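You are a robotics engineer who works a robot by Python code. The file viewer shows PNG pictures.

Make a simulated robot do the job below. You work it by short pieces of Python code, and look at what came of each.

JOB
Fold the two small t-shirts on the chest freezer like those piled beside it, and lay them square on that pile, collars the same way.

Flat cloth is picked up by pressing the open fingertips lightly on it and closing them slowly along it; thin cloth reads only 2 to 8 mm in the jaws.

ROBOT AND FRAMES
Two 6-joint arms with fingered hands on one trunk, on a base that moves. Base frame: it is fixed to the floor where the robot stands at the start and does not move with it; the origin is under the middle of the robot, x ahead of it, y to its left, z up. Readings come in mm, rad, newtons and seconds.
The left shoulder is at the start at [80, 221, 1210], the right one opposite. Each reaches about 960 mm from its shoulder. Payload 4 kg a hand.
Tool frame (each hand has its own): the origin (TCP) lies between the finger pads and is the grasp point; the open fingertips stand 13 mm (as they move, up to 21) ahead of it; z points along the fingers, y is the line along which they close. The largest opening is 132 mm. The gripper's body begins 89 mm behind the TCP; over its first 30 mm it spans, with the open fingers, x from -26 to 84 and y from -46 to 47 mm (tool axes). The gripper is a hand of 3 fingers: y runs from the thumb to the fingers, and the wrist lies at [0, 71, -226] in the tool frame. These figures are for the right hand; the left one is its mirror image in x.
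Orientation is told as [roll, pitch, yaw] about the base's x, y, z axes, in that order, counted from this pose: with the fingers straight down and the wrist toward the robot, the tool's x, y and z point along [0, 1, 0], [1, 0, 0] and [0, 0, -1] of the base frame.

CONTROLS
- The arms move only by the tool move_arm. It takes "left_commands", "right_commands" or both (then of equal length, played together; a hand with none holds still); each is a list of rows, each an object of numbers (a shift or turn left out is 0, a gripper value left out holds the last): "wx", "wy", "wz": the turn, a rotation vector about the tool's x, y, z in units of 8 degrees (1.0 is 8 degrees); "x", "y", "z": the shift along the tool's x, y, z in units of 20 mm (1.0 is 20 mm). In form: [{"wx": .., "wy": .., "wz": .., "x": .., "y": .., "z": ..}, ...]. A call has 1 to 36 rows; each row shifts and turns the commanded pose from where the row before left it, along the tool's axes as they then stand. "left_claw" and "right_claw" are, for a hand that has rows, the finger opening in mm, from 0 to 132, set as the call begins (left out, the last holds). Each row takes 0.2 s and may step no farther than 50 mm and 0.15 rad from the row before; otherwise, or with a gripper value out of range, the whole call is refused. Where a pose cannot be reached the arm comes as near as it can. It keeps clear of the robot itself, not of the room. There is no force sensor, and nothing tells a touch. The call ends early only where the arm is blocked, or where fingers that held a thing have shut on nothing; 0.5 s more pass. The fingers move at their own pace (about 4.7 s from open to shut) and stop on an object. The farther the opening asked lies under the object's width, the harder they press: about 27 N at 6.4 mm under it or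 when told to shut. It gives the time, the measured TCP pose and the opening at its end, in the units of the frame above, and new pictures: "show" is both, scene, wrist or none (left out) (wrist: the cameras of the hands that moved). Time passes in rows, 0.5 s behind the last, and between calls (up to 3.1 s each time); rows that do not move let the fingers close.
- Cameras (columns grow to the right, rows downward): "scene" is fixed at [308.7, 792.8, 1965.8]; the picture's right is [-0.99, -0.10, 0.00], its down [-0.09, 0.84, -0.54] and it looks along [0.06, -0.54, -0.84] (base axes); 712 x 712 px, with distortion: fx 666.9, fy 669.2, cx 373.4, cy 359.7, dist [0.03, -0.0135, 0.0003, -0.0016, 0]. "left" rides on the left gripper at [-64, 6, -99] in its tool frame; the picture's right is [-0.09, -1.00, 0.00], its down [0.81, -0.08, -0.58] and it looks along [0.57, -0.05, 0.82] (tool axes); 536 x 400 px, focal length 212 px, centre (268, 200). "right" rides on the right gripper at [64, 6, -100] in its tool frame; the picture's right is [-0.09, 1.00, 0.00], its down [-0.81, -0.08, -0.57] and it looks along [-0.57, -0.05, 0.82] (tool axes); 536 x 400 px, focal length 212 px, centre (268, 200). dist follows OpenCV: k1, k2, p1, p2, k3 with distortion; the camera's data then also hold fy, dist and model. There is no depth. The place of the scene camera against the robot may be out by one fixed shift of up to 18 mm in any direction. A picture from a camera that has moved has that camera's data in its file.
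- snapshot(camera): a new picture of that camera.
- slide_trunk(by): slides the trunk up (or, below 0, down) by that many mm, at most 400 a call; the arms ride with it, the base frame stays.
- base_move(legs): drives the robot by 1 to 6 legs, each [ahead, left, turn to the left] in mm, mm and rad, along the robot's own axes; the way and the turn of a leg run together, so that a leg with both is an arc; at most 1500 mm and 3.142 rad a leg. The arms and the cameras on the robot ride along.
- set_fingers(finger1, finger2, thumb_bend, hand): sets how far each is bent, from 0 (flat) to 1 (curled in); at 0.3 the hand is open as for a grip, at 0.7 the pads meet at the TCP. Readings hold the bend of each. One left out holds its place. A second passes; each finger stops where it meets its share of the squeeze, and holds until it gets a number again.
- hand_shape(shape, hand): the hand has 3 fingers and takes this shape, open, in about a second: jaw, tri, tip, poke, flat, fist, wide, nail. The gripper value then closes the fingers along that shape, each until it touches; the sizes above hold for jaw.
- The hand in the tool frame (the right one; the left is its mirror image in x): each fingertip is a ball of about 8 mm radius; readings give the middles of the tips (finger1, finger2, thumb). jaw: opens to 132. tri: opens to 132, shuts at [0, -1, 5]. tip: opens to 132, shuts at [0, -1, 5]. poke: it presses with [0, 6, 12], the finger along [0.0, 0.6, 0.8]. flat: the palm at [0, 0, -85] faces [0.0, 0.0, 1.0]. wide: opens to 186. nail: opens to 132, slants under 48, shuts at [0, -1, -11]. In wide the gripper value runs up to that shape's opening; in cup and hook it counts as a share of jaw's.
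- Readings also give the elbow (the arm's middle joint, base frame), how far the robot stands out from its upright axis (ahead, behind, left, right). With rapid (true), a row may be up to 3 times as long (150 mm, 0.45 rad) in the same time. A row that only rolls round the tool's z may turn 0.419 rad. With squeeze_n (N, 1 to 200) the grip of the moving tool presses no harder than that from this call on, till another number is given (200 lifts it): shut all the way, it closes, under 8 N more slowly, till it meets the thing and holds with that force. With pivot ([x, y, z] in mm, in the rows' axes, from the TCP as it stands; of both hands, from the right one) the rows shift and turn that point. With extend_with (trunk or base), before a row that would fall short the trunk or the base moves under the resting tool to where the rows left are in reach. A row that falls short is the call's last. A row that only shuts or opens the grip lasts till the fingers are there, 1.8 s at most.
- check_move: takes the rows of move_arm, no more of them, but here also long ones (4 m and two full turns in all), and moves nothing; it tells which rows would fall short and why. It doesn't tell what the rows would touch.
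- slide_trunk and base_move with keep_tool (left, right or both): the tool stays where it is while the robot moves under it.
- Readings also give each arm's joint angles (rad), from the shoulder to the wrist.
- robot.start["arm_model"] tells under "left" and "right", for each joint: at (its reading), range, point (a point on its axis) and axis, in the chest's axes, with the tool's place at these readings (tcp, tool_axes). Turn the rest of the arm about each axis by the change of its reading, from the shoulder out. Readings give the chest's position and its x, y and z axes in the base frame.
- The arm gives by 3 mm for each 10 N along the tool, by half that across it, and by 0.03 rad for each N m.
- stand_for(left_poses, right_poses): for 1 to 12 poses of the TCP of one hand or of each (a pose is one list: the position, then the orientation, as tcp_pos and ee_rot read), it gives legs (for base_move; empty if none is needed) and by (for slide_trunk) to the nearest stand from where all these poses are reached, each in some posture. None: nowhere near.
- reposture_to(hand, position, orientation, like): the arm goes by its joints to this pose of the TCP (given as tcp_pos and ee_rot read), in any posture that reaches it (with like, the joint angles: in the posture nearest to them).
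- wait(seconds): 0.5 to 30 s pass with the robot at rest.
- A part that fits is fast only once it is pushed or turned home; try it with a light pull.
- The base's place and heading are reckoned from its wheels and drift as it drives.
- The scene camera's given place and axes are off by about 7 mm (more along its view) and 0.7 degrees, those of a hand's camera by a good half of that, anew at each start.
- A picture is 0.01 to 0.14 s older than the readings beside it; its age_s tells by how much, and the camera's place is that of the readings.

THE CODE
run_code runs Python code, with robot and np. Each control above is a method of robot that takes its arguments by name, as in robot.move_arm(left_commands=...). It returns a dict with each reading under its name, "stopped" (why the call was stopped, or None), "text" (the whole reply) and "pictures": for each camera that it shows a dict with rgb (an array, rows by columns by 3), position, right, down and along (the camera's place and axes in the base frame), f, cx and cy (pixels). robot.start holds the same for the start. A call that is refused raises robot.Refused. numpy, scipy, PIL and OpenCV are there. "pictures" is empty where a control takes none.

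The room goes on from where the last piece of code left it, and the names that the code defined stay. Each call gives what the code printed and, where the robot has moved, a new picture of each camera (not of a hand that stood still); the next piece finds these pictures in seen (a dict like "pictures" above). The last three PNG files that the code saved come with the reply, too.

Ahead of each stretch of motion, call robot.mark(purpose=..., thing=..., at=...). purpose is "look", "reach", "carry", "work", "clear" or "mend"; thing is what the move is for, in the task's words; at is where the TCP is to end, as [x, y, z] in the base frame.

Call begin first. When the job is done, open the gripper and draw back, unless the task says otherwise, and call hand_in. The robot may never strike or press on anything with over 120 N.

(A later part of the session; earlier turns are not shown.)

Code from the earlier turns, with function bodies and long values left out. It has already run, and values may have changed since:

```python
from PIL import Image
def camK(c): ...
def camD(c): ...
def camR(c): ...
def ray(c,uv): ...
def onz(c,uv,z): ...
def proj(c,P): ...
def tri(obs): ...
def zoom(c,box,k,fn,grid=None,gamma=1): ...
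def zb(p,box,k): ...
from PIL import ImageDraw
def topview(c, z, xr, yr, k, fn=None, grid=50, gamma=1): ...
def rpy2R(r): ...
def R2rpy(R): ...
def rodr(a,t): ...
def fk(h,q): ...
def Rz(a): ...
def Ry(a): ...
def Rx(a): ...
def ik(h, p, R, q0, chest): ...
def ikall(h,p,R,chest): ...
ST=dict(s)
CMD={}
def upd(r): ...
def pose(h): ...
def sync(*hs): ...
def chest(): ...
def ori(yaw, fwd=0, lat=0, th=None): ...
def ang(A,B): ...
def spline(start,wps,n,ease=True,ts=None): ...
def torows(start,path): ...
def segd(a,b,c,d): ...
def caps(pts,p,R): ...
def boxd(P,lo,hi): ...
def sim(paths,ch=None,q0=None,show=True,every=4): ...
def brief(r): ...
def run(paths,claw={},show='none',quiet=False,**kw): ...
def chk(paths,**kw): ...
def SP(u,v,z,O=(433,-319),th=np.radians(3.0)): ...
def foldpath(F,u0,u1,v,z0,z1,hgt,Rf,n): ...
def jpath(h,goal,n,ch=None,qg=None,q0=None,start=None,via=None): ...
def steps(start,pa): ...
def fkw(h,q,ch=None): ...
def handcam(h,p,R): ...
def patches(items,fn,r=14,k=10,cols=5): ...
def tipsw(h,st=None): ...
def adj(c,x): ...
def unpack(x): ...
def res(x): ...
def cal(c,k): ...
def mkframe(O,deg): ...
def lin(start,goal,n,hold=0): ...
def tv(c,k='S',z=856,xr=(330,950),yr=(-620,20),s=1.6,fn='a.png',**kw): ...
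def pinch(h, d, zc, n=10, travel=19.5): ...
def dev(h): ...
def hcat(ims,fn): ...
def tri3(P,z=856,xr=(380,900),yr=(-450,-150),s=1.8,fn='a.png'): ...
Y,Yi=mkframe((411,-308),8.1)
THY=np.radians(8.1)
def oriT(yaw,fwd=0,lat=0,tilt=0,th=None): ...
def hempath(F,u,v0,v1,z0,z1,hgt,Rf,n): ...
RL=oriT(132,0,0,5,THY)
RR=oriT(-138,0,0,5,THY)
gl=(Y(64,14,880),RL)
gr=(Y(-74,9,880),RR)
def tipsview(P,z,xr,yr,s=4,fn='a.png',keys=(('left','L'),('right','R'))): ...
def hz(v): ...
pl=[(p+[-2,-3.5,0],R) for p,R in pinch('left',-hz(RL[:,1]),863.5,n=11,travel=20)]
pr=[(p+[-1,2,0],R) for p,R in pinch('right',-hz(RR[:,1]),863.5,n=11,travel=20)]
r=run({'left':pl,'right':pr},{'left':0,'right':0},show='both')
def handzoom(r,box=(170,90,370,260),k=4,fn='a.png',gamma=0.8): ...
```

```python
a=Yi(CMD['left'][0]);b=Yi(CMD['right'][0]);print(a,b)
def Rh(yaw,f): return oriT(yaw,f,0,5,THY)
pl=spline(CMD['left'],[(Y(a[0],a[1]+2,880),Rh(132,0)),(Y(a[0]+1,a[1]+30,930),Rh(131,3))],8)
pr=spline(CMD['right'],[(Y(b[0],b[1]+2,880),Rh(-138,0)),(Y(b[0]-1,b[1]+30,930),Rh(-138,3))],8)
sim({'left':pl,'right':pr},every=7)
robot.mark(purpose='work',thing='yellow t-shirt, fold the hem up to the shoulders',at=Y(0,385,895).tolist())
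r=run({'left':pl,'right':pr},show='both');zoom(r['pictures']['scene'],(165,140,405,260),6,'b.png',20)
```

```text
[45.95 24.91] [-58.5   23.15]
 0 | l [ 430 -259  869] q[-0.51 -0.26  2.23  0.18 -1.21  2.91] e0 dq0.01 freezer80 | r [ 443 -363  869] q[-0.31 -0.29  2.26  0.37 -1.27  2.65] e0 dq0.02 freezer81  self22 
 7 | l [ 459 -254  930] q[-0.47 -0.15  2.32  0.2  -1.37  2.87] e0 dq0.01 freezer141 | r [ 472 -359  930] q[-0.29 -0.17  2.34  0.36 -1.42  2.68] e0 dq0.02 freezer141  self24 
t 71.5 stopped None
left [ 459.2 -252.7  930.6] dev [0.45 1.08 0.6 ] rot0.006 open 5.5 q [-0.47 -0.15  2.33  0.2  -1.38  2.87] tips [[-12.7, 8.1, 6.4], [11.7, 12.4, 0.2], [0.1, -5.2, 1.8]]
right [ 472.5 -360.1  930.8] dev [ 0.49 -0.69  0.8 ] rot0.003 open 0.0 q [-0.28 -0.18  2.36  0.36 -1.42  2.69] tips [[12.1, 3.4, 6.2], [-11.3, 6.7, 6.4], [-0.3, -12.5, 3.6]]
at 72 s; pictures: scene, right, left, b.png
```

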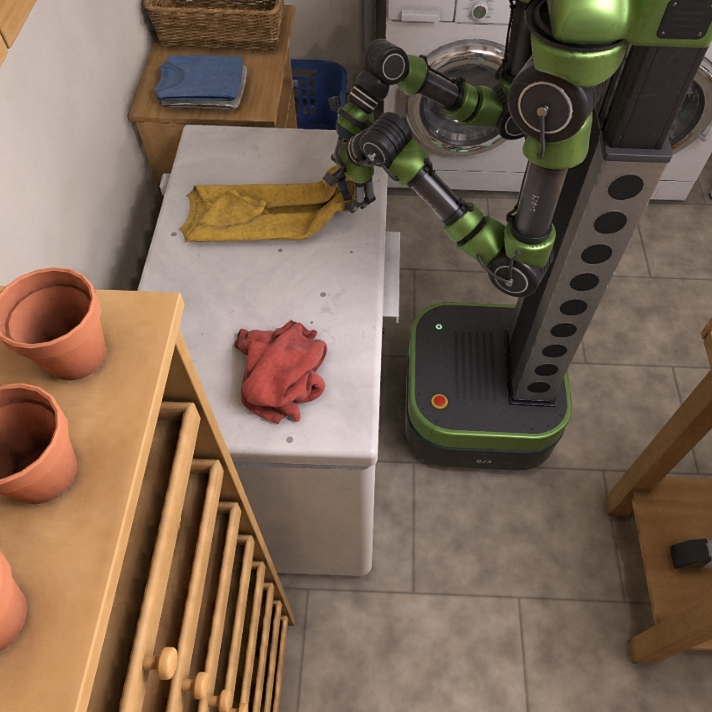

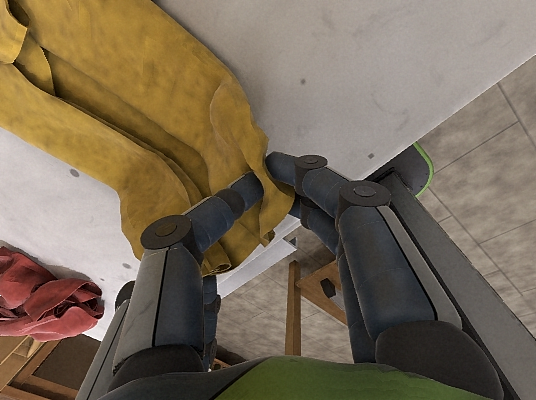

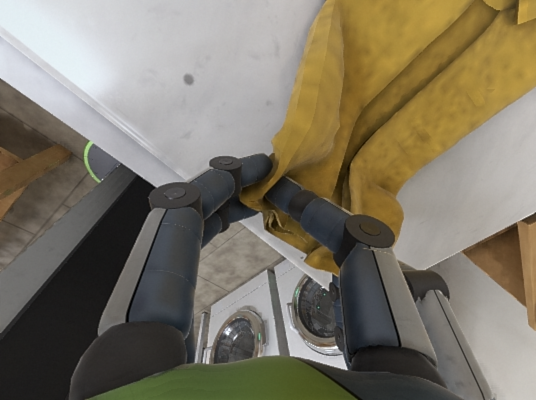

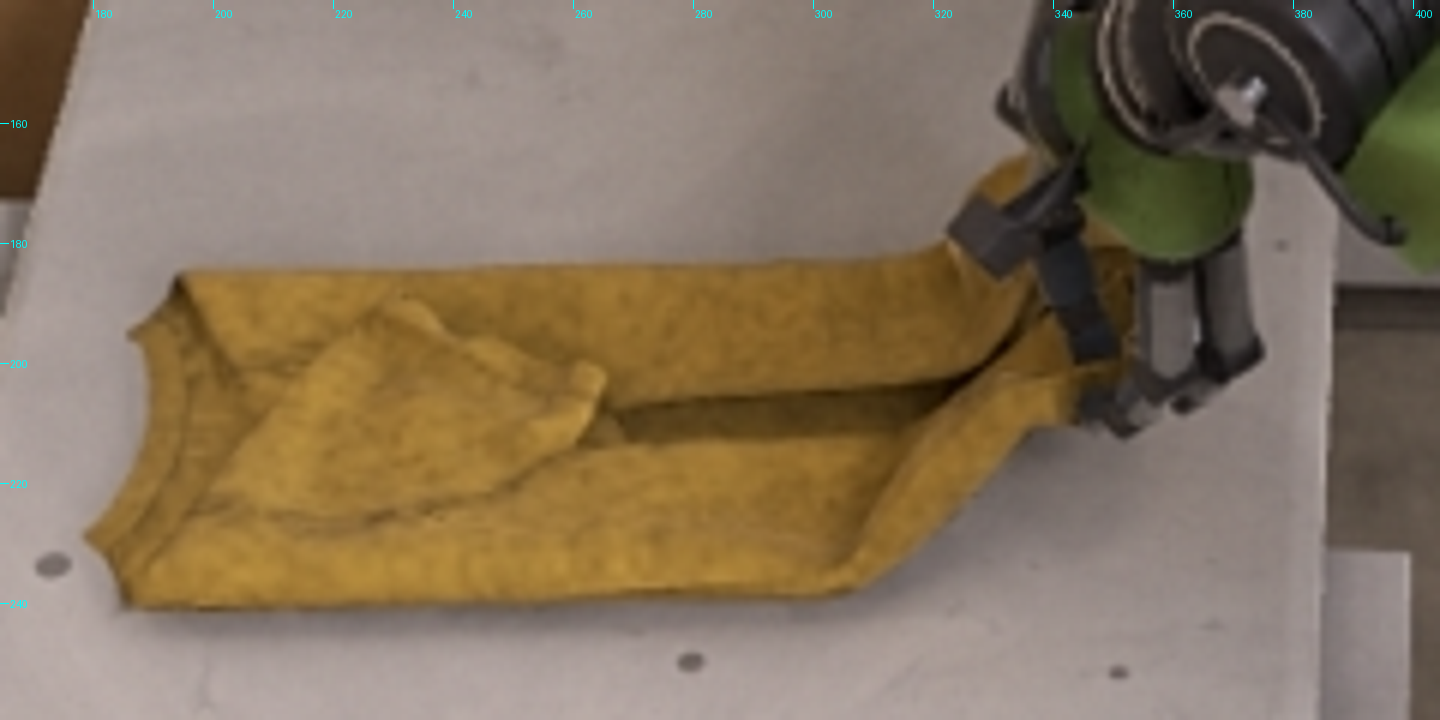

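```python
way=[(115,992,8,3),(200,1033,12,6),(275,1020,6,7),(335,970,-4,7),(368,922,-10,7)]
pl=spline(CMD['left'],[(Y(46+w,v,z),Rh(132,f)) for v,z,f,w in way],20)
pr=spline(CMD['right'],[(Y(-58-w,v,z),Rh(-138,f)) for v,z,f,w in way],20)
sim({'left':pl,'right':pr},every=4)
r=run({'left':pl,'right':pr},show='both');zoom(r['pictures']['scene'],(150,120,390,260),6,'b.png',20);tri3(r['pictures'],yr=(-430,-130),xr=(540,930))
```

```text
0 | l [ 465 -253  939] q[-0.46 -0.13  2.33  0.2  -1.39  2.86] e0 dq0.02 freezer150 | r [ 479 -359  939] q[-0.29 -0.16  2.35  0.36 -1.44  2.69] e0 dq0.03 freezer150  self24 
 4 | l [ 512 -244  987] q[-0.41  0.01  2.33  0.2  -1.48  2.83] e0 dq0.04 freezer177 | r [ 526 -353  987] q[-0.26  0.    2.33  0.37 -1.51  2.69] e0 dq0.05 freezer180  self27 
 8 | l [ 593 -230 1032] q[-0.31  0.22  2.2   0.25 -1.51  2.75] e0 dq0.05 freezer132 | r [ 609 -344 1032] q[-0.22  0.23  2.18  0.39 -1.53  2.66] e0 dq0.05 freezer131  self33 
12 | l [ 687 -215 1015] q[-0.21  0.46  1.8   0.36 -1.49  2.7 ] e0 dq0.11 freezer129 | r [ 704 -332 1015] q[-0.19  0.48  1.75  0.43 -1.49  2.62] e0 dq0.12 freezer132  self36 
16 | l [ 746 -207  956] q[-0.16  0.64  1.33  0.43 -1.39  2.64] e0 dq0.10 freezer164 | r [ 763 -324  956] q[-0.17  0.68  1.26  0.46 -1.39  2.56] e0 dq0.11 freezer168  self36 
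19 | l [ 768 -204  922] q[-0.15  0.73  1.07  0.46 -1.3   2.58] e0 dq0.08 freezer133 | r [ 784 -320  922] q[-0.16  0.79  0.96  0.48 -1.29  2.51] e0 dq0.09 freezer133  self36 
t 76.1 stopped None
left [ 768.9 -203.   923.3] dev [1.04 0.68 1.3 ] rot0.006 open 3.0 q [-0.15  0.72  1.1   0.46 -1.32  2.59] tips [[-12.7, 8.1, 6.4], [11.7, 12.4, 0.2], [-0.2, -2.9, 2.0]]
right [ 785.2 -321.2  922.9] dev [ 0.71 -0.7   0.9 ] rot0.004 open 0.0 q [-0.16  0.77  1.02  0.47 -1.31  2.52] tips [[12.1, 3.4, 6.2], [-11.3, 6.7, 6.4], [0.3, -11.5, 4.4]]
at 76 s; pictures: scene, right, left, b.png, a.png
```

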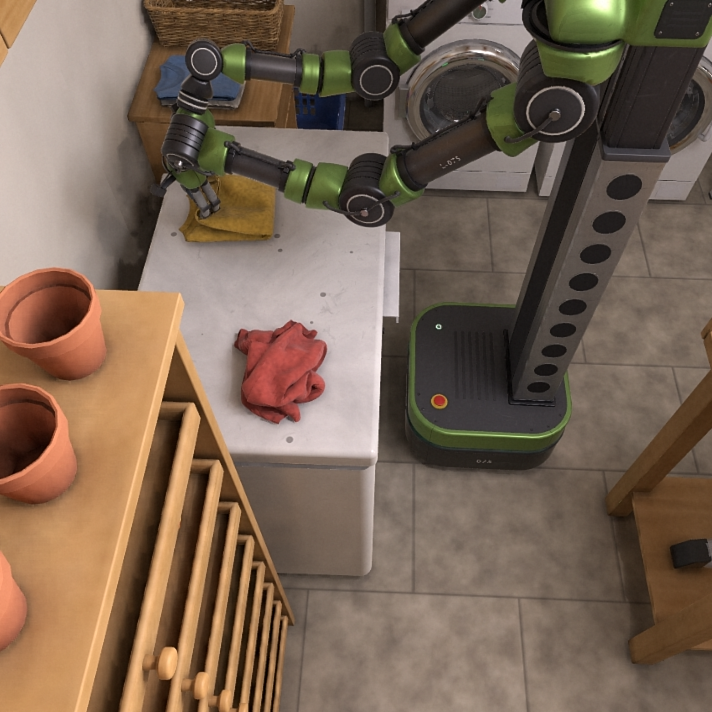

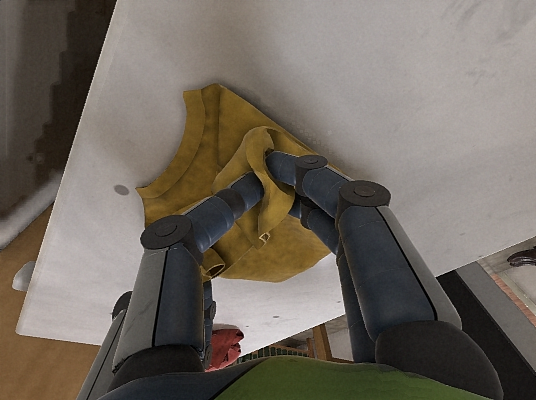

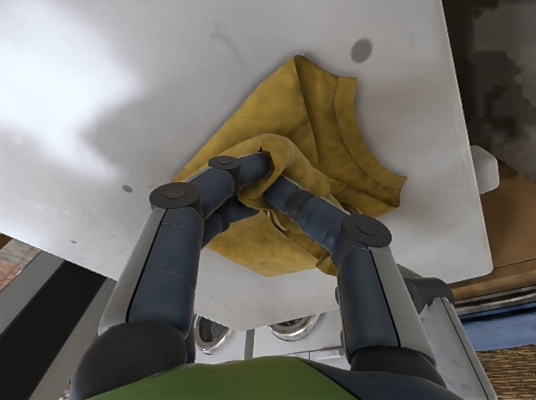

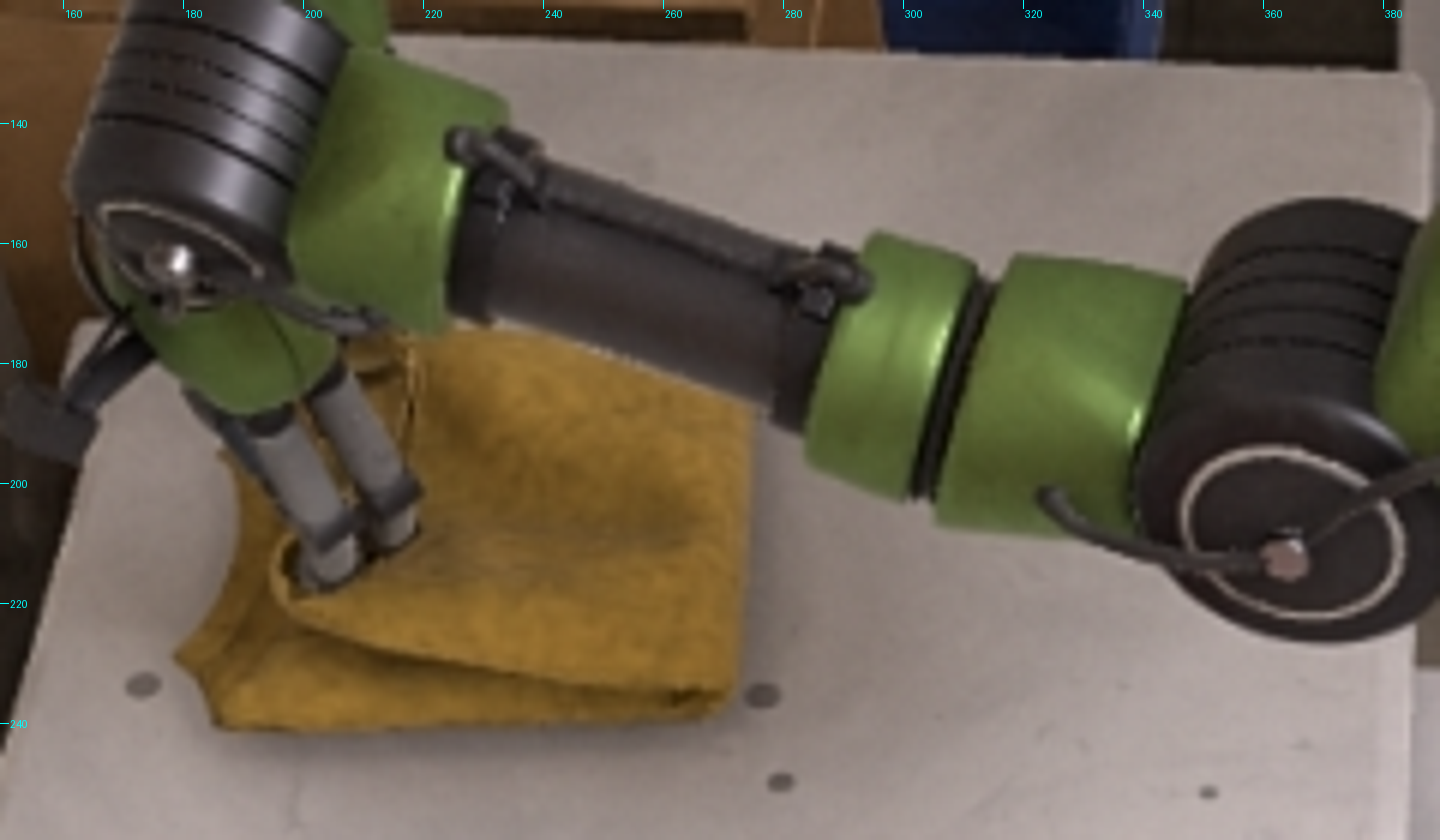

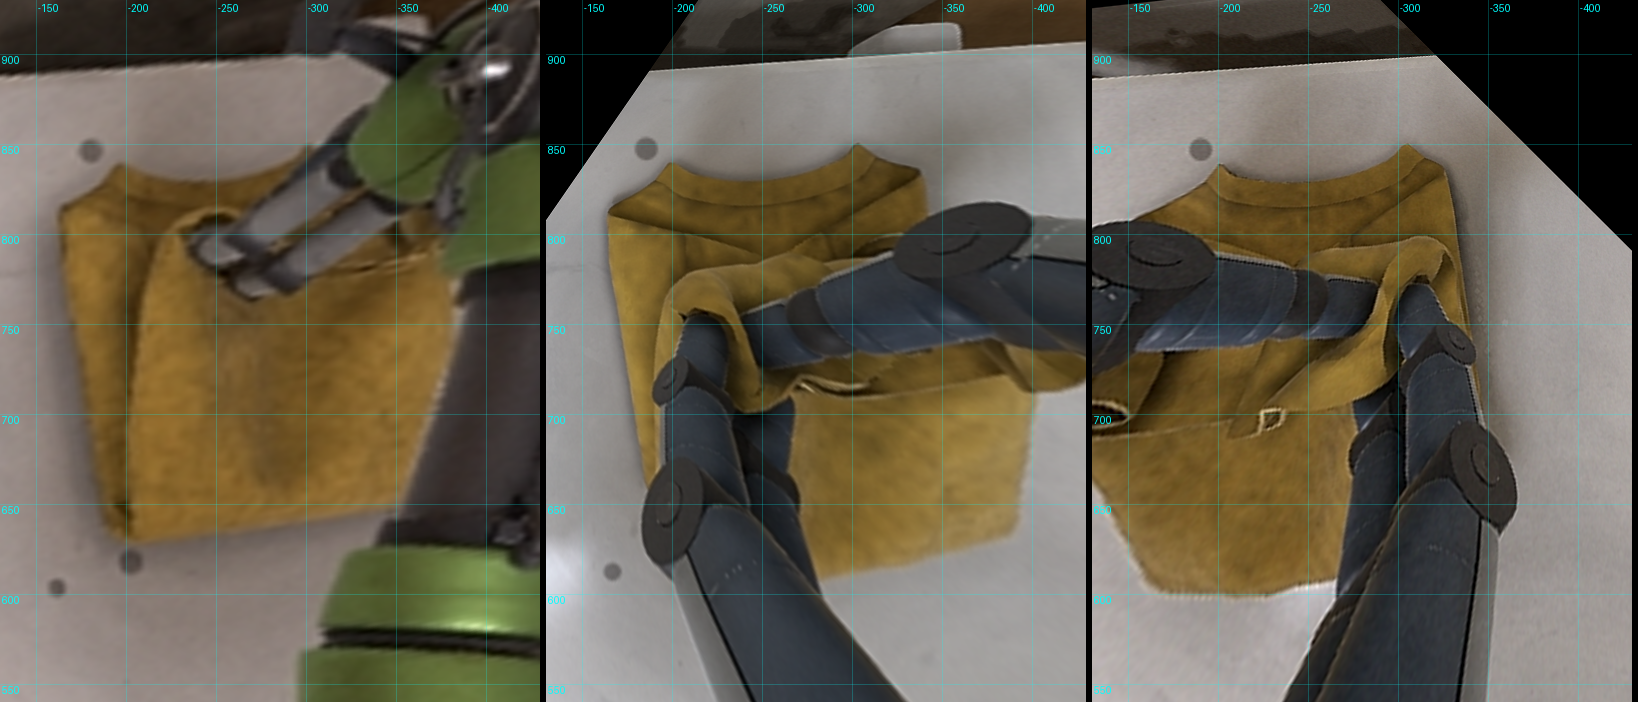

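```python
P=r['pictures'];cs=cal(P['scene'],'S');cl=cal(P['left'],'L');cr=cal(P['right'],'R')
for n,o in[('neckL',[(cs,(179.2,229)),(cl,(356,79)),(cr,(136,188))]),('neckR',[(cl,(406,177)),(cr,(183,91))]),('shL',[(cs,(185,240)),(cl,(296,55))]),('foldL',[(cs,(270.5,236.5)),(cl,(170,181))]),('foldR',[(cl,(268,276)),(cs,(275.3,181))])]:
    p,e=tri(o);print(n,p,Yi(p),np.round(e,1))
print(Yi(onz(cs,(272.3,225),868)),Yi(onz(cs,(275,190),868)),Yi(onz(cs,(271,236.5),860)))
print(ST['time'],CMD['left'][0],CMD['right'][0])
```

```text
neckL [ 838.68 -199.38  853.68] [ 47.28 438.71] [0.9 1.4 0.9]
neckR [ 850.11 -304.66  854.21] [-58.56 435.2 ] [0.1 0.1]
shL [ 813.76 -163.79  859.  ] [ 86.03 419.07] [1.2 1.2]
foldL [ 636.74 -198.11  842.55] [ 76.99 238.97] [9.9 9.9]
foldR [ 650.37 -366.19  866.68] [-91.34 228.78] [3.5 3.5]
[ 54.52 228.64] [-55.2  227.22] [ 81.36 231.28]
76.1 [ 767.86 -203.68  922.  ] [ 784.49 -320.5   922.  ]
at 76 s; pictures: none, as the robot has not moved
```

```python
way=[(335,945,-6),(292,952,-2),(318,925,-7),(346,898,-14)]
pl=spline(CMD['left'],[(Y(54,v,z),Rh(132,f)) for v,z,f in way[:2]],6);pr=spline(CMD['right'],[(Y(-66,v,z),Rh(-138,f)) for v,z,f in way[:2]],6)
pl+=spline(pl[-1],[(Y(54,v,z),Rh(132,f)) for v,z,f in way[2:]],7);pr+=spline(pr[-1],[(Y(-66,v,z),Rh(-138,f)) for v,z,f in way[2:]],7)
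sim({'left':pl,'right':pr},every=6)
robot.mark(purpose='work',thing='yellow t-shirt, lay the hem on the shoulders',at=pl[-1][0].tolist())
r=run({'left':pl,'right':pr},show='both');zoom(r['pictures']['scene'],(150,120,330,260),7,'b.png',20);tri3(r['pictures'],yr=(-430,-130),xr=(540,930))
```

```text
0 | l [ 760 -204  929] q[-0.15  0.69  1.17  0.45 -1.33  2.6 ] e0 dq0.07 freezer141 | r [ 777 -322  929] q[-0.17  0.74  1.07  0.47 -1.33  2.53] e0 dq0.06 freezer141  self36 
 6 | l [ 697 -213  947] q[-0.19  0.46  1.59  0.4  -1.41  2.67] e0 dq0.04 freezer128 | r [ 714 -331  947] q[-0.18  0.5   1.54  0.45 -1.43  2.59] e0 dq0.04 freezer134  self38 
12 | l [ 746 -206  898] q[-0.15  0.69  1.08  0.48 -1.33  2.6 ] e0 dq0.07 freezer108 | r [ 763 -325  898] q[-0.16  0.75  0.97  0.48 -1.32  2.53] e0 dq0.08 freezer108  self38 
t 79.6 stopped None
left [ 746.3 -205.   898.8] dev [0.36 0.79 0.8 ] rot0.004 open 3.0 q [-0.15  0.69  1.08  0.47 -1.34  2.6 ] tips [[-12.7, 8.1, 6.4], [11.7, 12.4, 0.2], [-0.2, -2.9, 2.0]]
right [ 763.5 -325.1  899. ] dev [ 0.65 -0.51  1.  ] rot0.007 open 0.0 q [-0.16  0.74  1.    0.47 -1.33  2.53] tips [[12.5, 4.4, 5.9], [-11.3, 6.7, 6.4], [0.3, -11.5, 4.4]]
at 80 s; pictures: scene, right, left, b.png, a.png
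```

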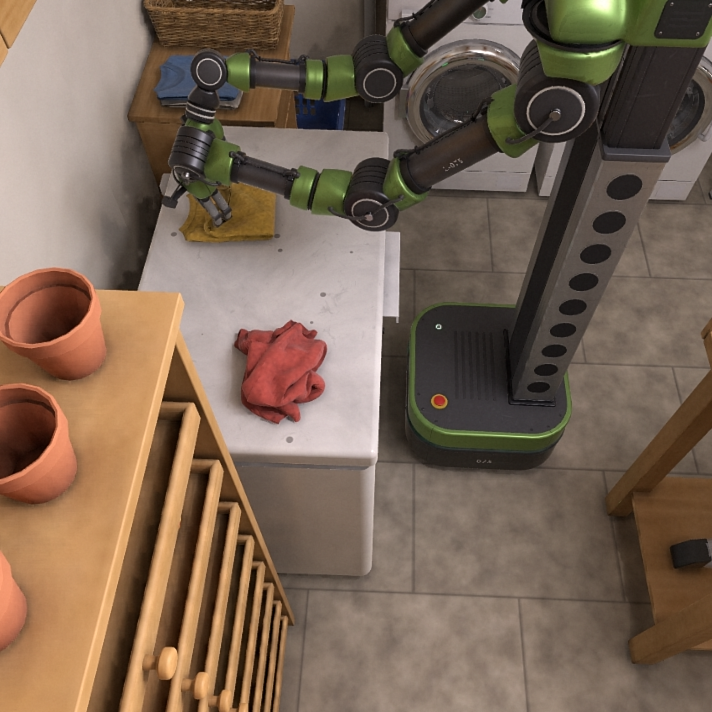

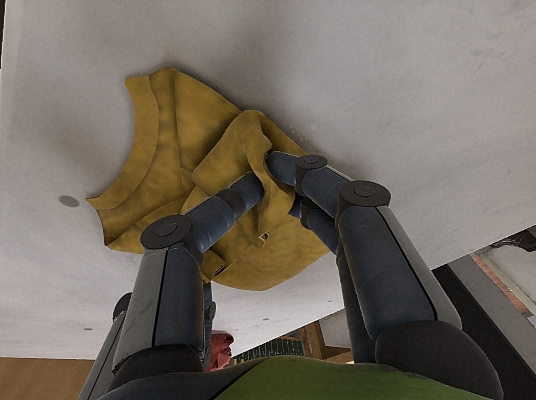

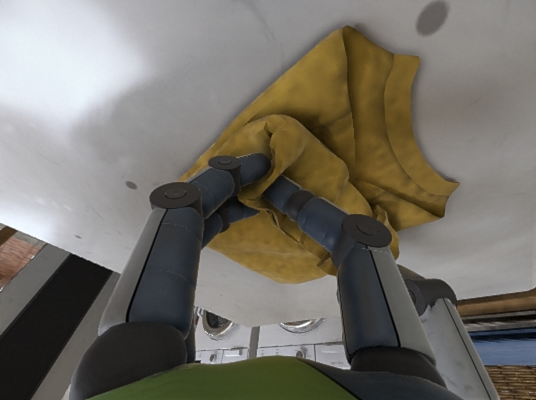

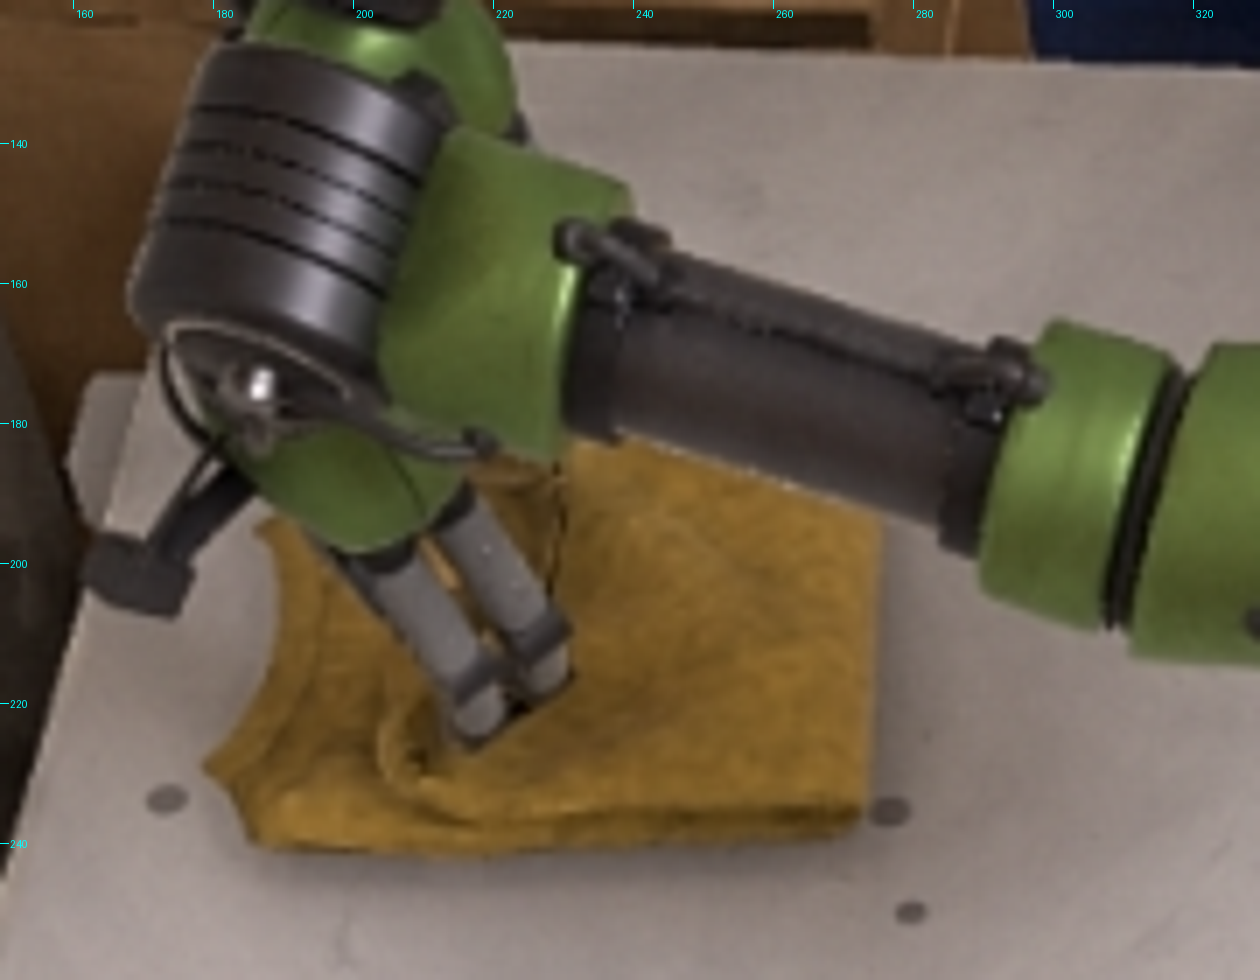

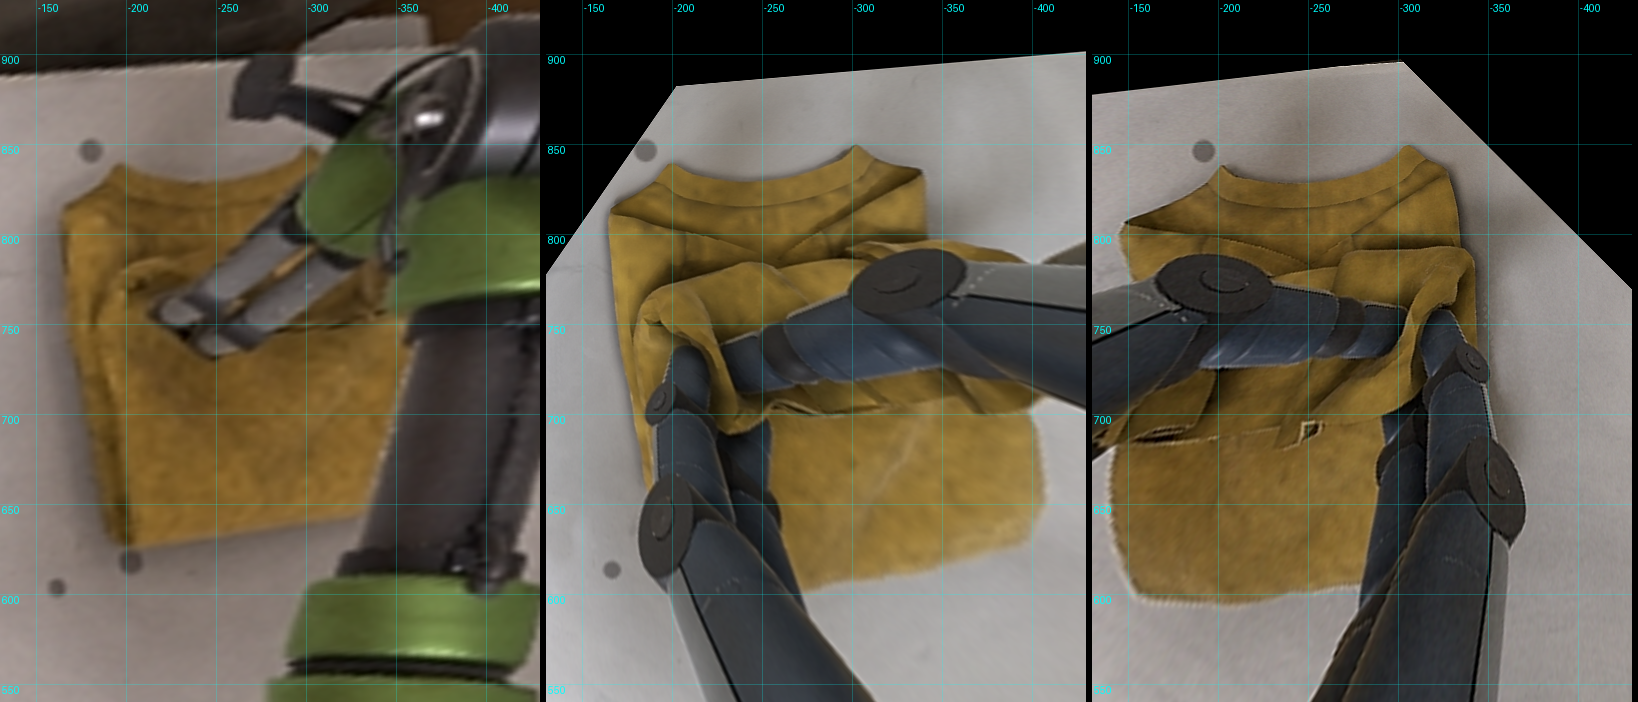

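```python
def both(way,n,st=None,u=(54,-66)):
    return {'left':spline(st['left'] if st else CMD['left'],[(Y(u[0],v,z),Rh(132,f)) for v,z,f in way],n),'right':spline(st['right'] if st else CMD['right'],[(Y(u[1],v,z),Rh(-138,f)) for v,z,f in way],n)}
pa=both([(318,965,-4),(235,1020,8),(135,985,8)],13)
sim(pa,every=6)
robot.mark(purpose='mend',thing='yellow t-shirt, shift the cross fold',at=pa['left'][-1][0].tolist())
r=run(pa,show='both');zoom(r['pictures']['scene'],(150,120,390,260),6,'b.png',20)
```

```text
0 | l [ 743 -206  911] q[-0.16  0.66  1.16  0.46 -1.35  2.62] e0 dq0.08 freezer122 | r [ 760 -325  911] q[-0.17  0.72  1.07  0.47 -1.35  2.54] e0 dq0.07 freezer122  self38 
 6 | l [ 654 -219 1017] q[-0.24  0.37  1.94  0.33 -1.51  2.72] e0 dq0.14 freezer122 | r [ 671 -338 1017] q[-0.19  0.39  1.91  0.42 -1.53  2.64] e0 dq0.15 freezer122  self38 
12 | l [ 537 -236  985] q[-0.36  0.05  2.27  0.23 -1.46  2.79] e0 dq0.04 freezer165 | r [ 554 -354  985] q[-0.23  0.05  2.27  0.39 -1.5   2.66] e0 dq0.05 freezer164  self38 
t 82.7 stopped None
left [ 537.2 -233.8  986. ] dev [0.16 1.72 1.  ] rot0.006 open 3.0 q [-0.36  0.05  2.27  0.24 -1.47  2.79] tips [[-11.6, 8.3, 6.2], [11.9, 11.0, 1.1], [-0.2, -2.9, 2.0]]
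right [ 554.3 -354.1  985.9] dev [0.35 0.22 0.9 ] rot0.004 open 0.0 q [-0.23  0.05  2.27  0.39 -1.5   2.66] tips [[12.3, 2.4, 6.4], [-11.3, 6.7, 6.4], [0.4, -12.8, 3.5]]
at 83 s; pictures: scene, right, left, b.png
```

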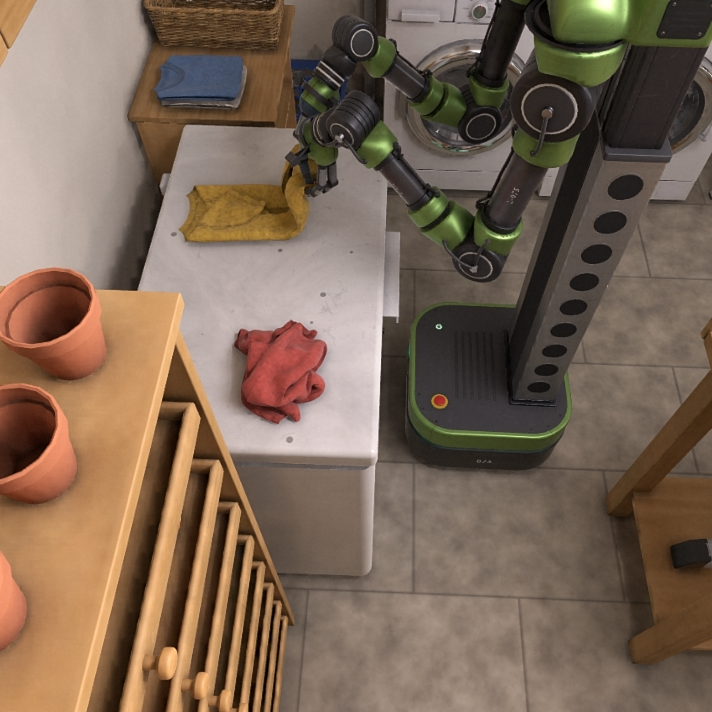

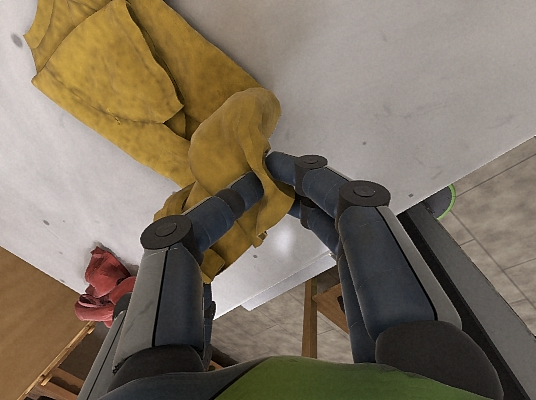

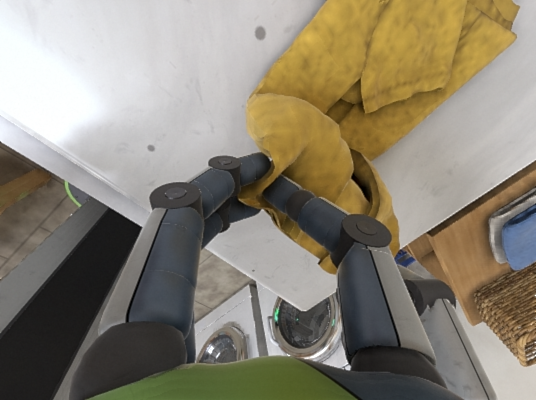

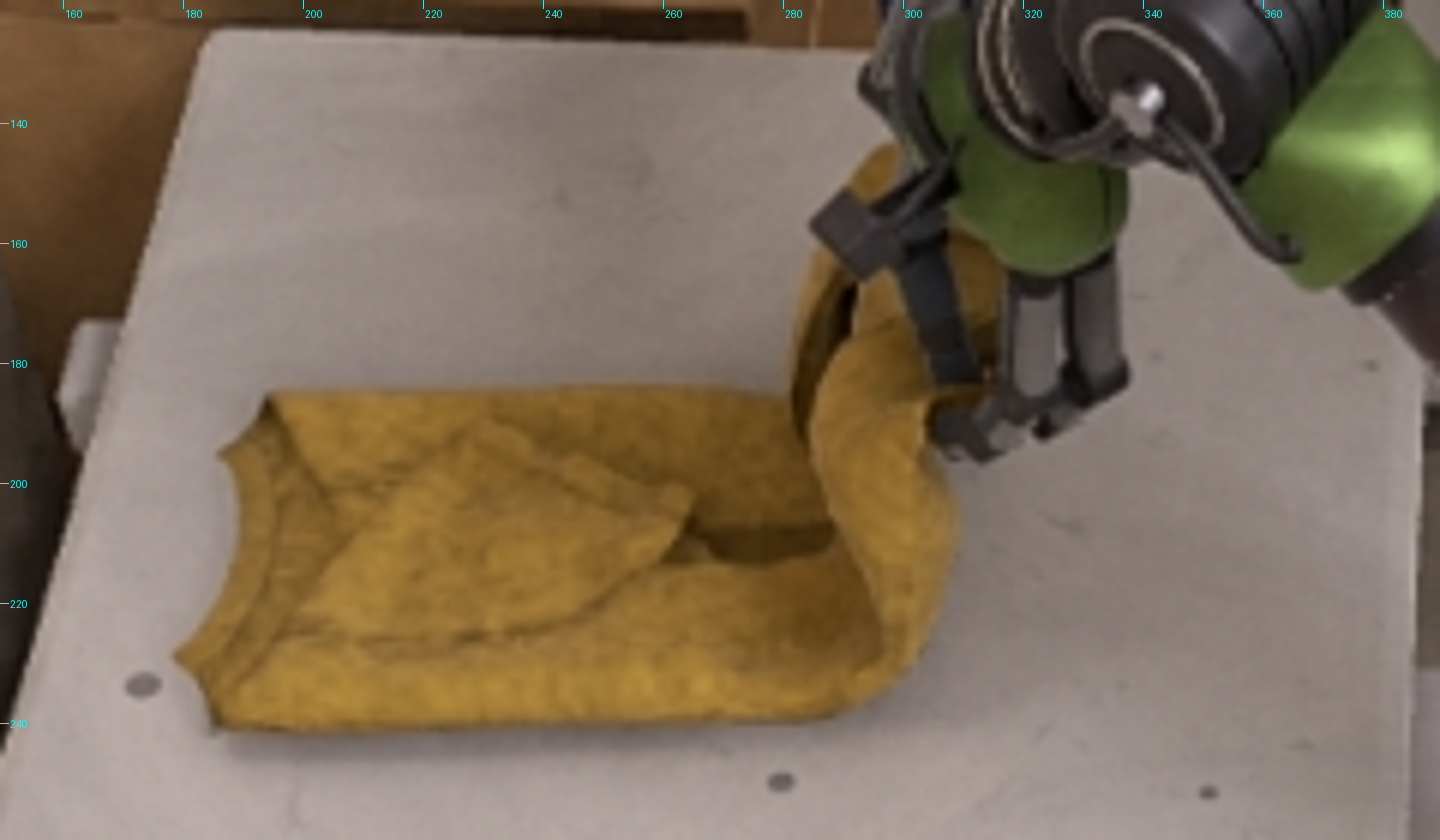

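```python
pa=both([(205,1006,8),(268,990,3),(318,950,-6),(342,914,-12),(350,898,-14)],14)
robot.mark(purpose='work',thing='yellow t-shirt, lay the hem on the shoulders',at=pa['left'][-1][0].tolist())
r=run(pa,show='both');zoom(r['pictures']['scene'],(150,120,330,260),7,'b.png',20)
cs=cal(r['pictures']['scene'],'S');tri3(r['pictures'],yr=(-430,-130),xr=(540,930))
```

```text
t 86.3 stopped None
left [ 750.  -204.   898.5] dev [0.1  1.22 0.5 ] rot0.008 open 2.6 q [-0.15  0.7   1.06  0.47 -1.33  2.6 ] tips [[-11.8, 8.6, 6.9], [11.9, 11.0, 1.1], [-0.2, -2.9, 2.0]]
right [ 767.4 -324.5  898.7] dev [ 0.59 -0.47  0.7 ] rot0.005 open 0.0 q [-0.16  0.76  0.97  0.47 -1.32  2.52] tips [[12.8, 4.0, 5.8], [-11.3, 6.7, 6.4], [0.3, -11.9, 4.4]]
at 86 s; pictures: scene, right, left, b.png, a.png
```

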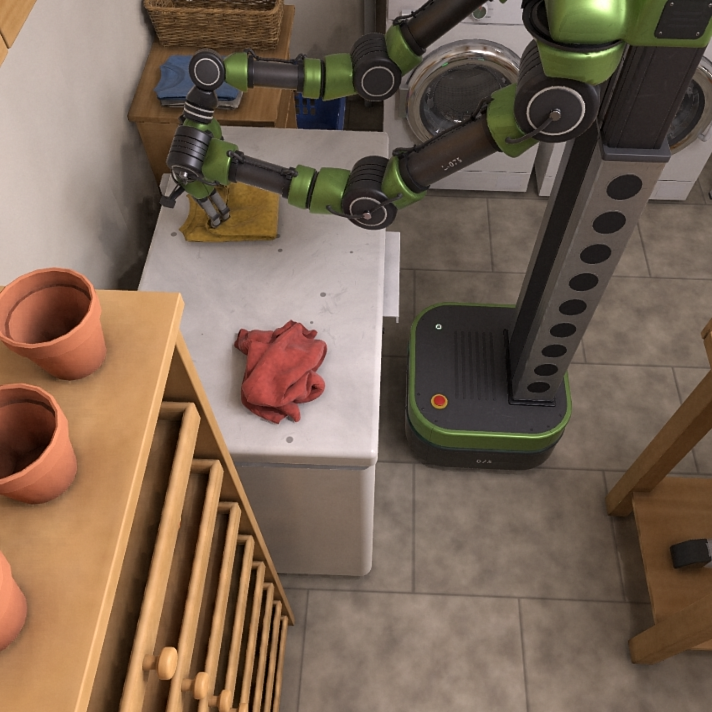

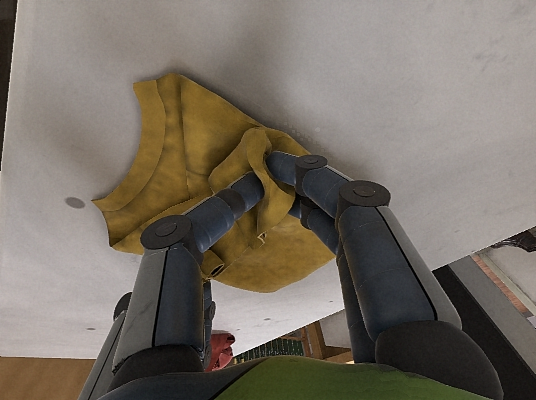

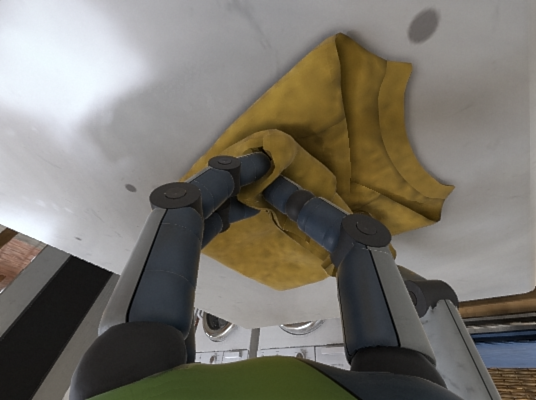

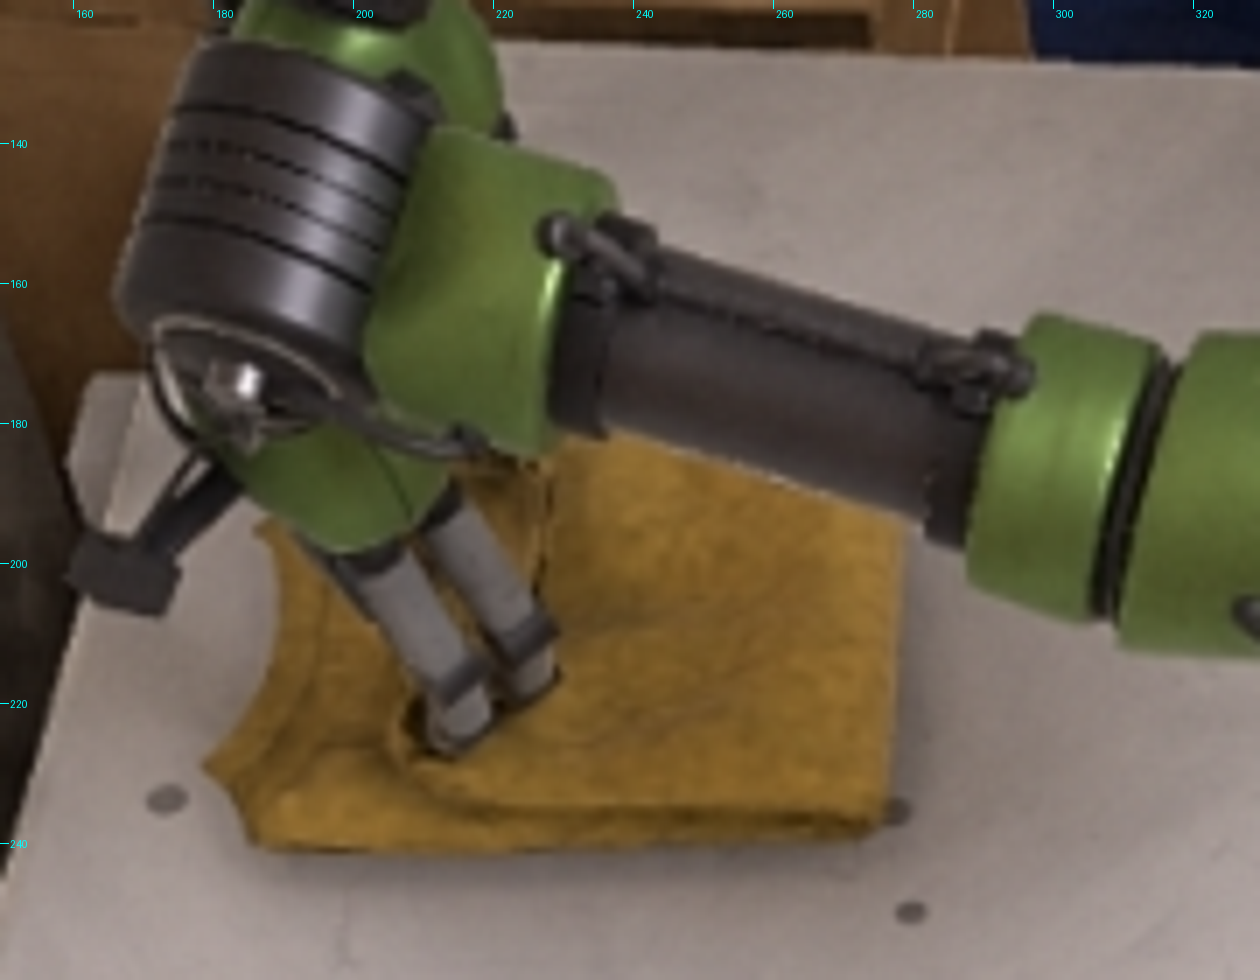

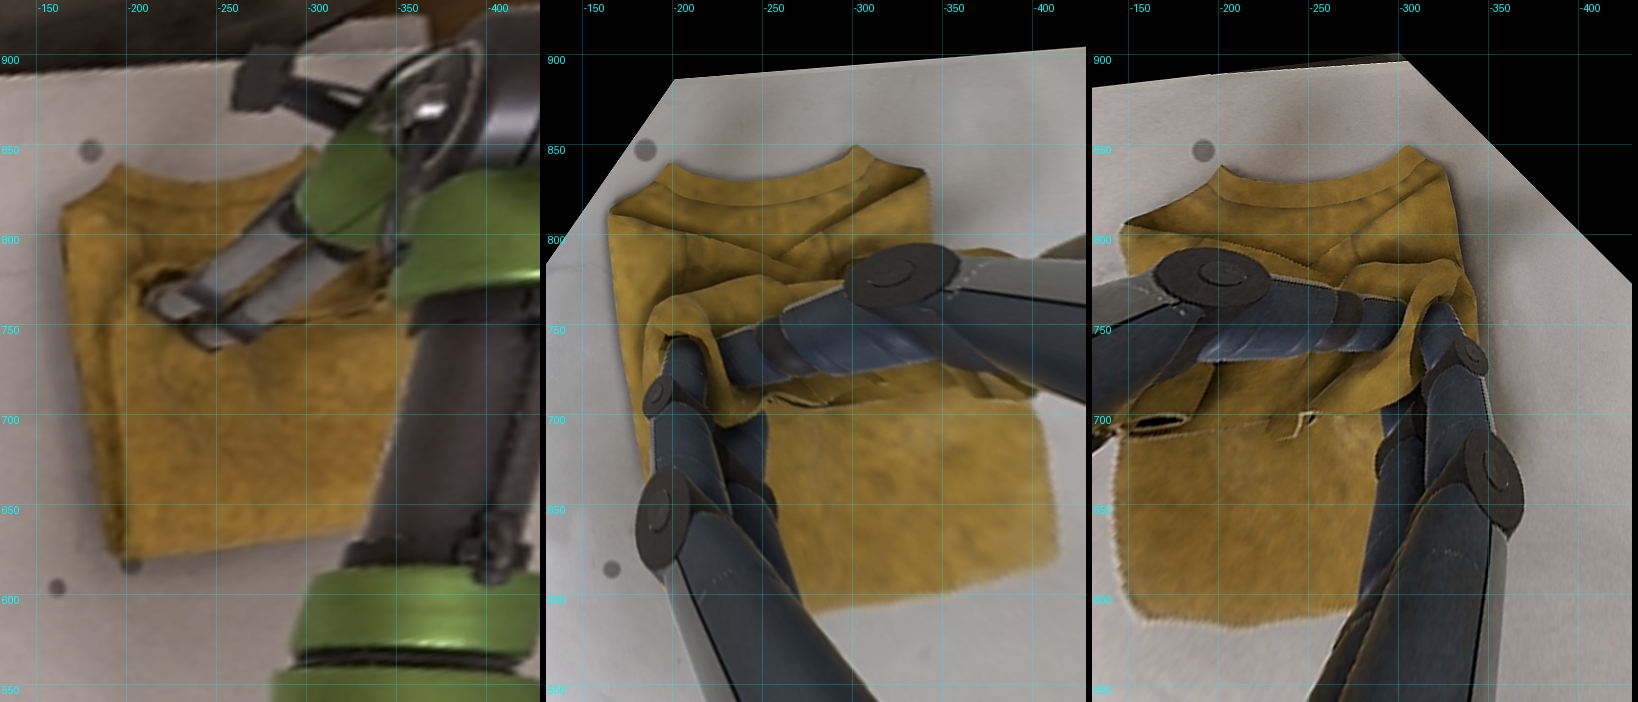

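```python
pa=both([(364,896,-8)],6,u=(58,-70))
pb=both([(400,892,0),(450,890,10),(470,925,16)],11,st={h:pa[h][-1] for h in pa},u=(52,-64))
pa={h:pa[h]+pb[h] for h in pa}
sim(pa,every=4)
robot.mark(purpose='clear',thing='yellow t-shirt, hem',at=pa['left'][-1][0].tolist())
r=run(pa,{'left':34,'right':34},show='both');zoom(r['pictures']['scene'],(150,120,330,260),7,'b.png',20);tri3(r['pictures'],yr=(-430,-130),xr=(540,930),z=865)
```

```text
0 | l [ 751 -205  898] q[-0.15  0.7   1.06  0.48 -1.31  2.59] e0 dq0.02 freezer108 | r [ 768 -324  898] q[-0.16  0.76  0.95  0.48 -1.3   2.52] e0 dq0.02 freezer108  self38 
 4 | l [ 762 -200  896] q[-0.15  0.67  1.1   0.47 -1.26  2.55] e0 dq0.01 freezer108 | r [ 780 -326  896] q[-0.16  0.73  0.99  0.48 -1.24  2.48] e0 dq0.01 freezer108  self45 
 8 | l [ 789 -200  893] q[-0.15  0.68  1.06  0.47 -1.13  2.49] e0 dq0.05 freezer105 | r [ 806 -317  893] q[-0.17  0.74  0.95  0.5  -1.12  2.41] e0 dq0.05 freezer105  self36 
12 | l [ 847 -194  890] q[-0.15  0.73  0.91  0.51 -0.88  2.32] e0 dq0.06 freezer99 | r [ 863 -308  890] q[-0.17  0.81  0.77  0.6  -0.85  2.21] e0 dq0.07 freezer99  self33 
16 | l [ 869 -190  925] q[-0.15  0.73  0.98  0.5  -0.84  2.29] e0 dq0.03 freezer131 | r [ 885 -305  925] q[-0.17  0.8   0.85  0.61 -0.81  2.18] e0 dq0.03 freezer130  self34 
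t 90.9 stopped None
left [ 869.7 -189.9  925.2] dev [0.72 0.4  0.2 ] rot0.007 open 34.0 q [-0.15  0.73  0.99  0.51 -0.85  2.29] tips [[-10.9, 24.9, 4.9], [11.7, 25.4, 6.1], [0.8, -25.8, 3.9]]
right [ 885.9 -306.   926.5] dev [ 0.57 -0.86  1.5 ] rot0.006 open 32.9 q [-0.16  0.79  0.89  0.59 -0.83  2.2 ] tips [[12.4, 25.3, 4.6], [-13.4, 25.0, 4.8], [0.1, -26.6, 4.1]]
at 91 s; pictures: scene, right, left, b.png, a.png
```

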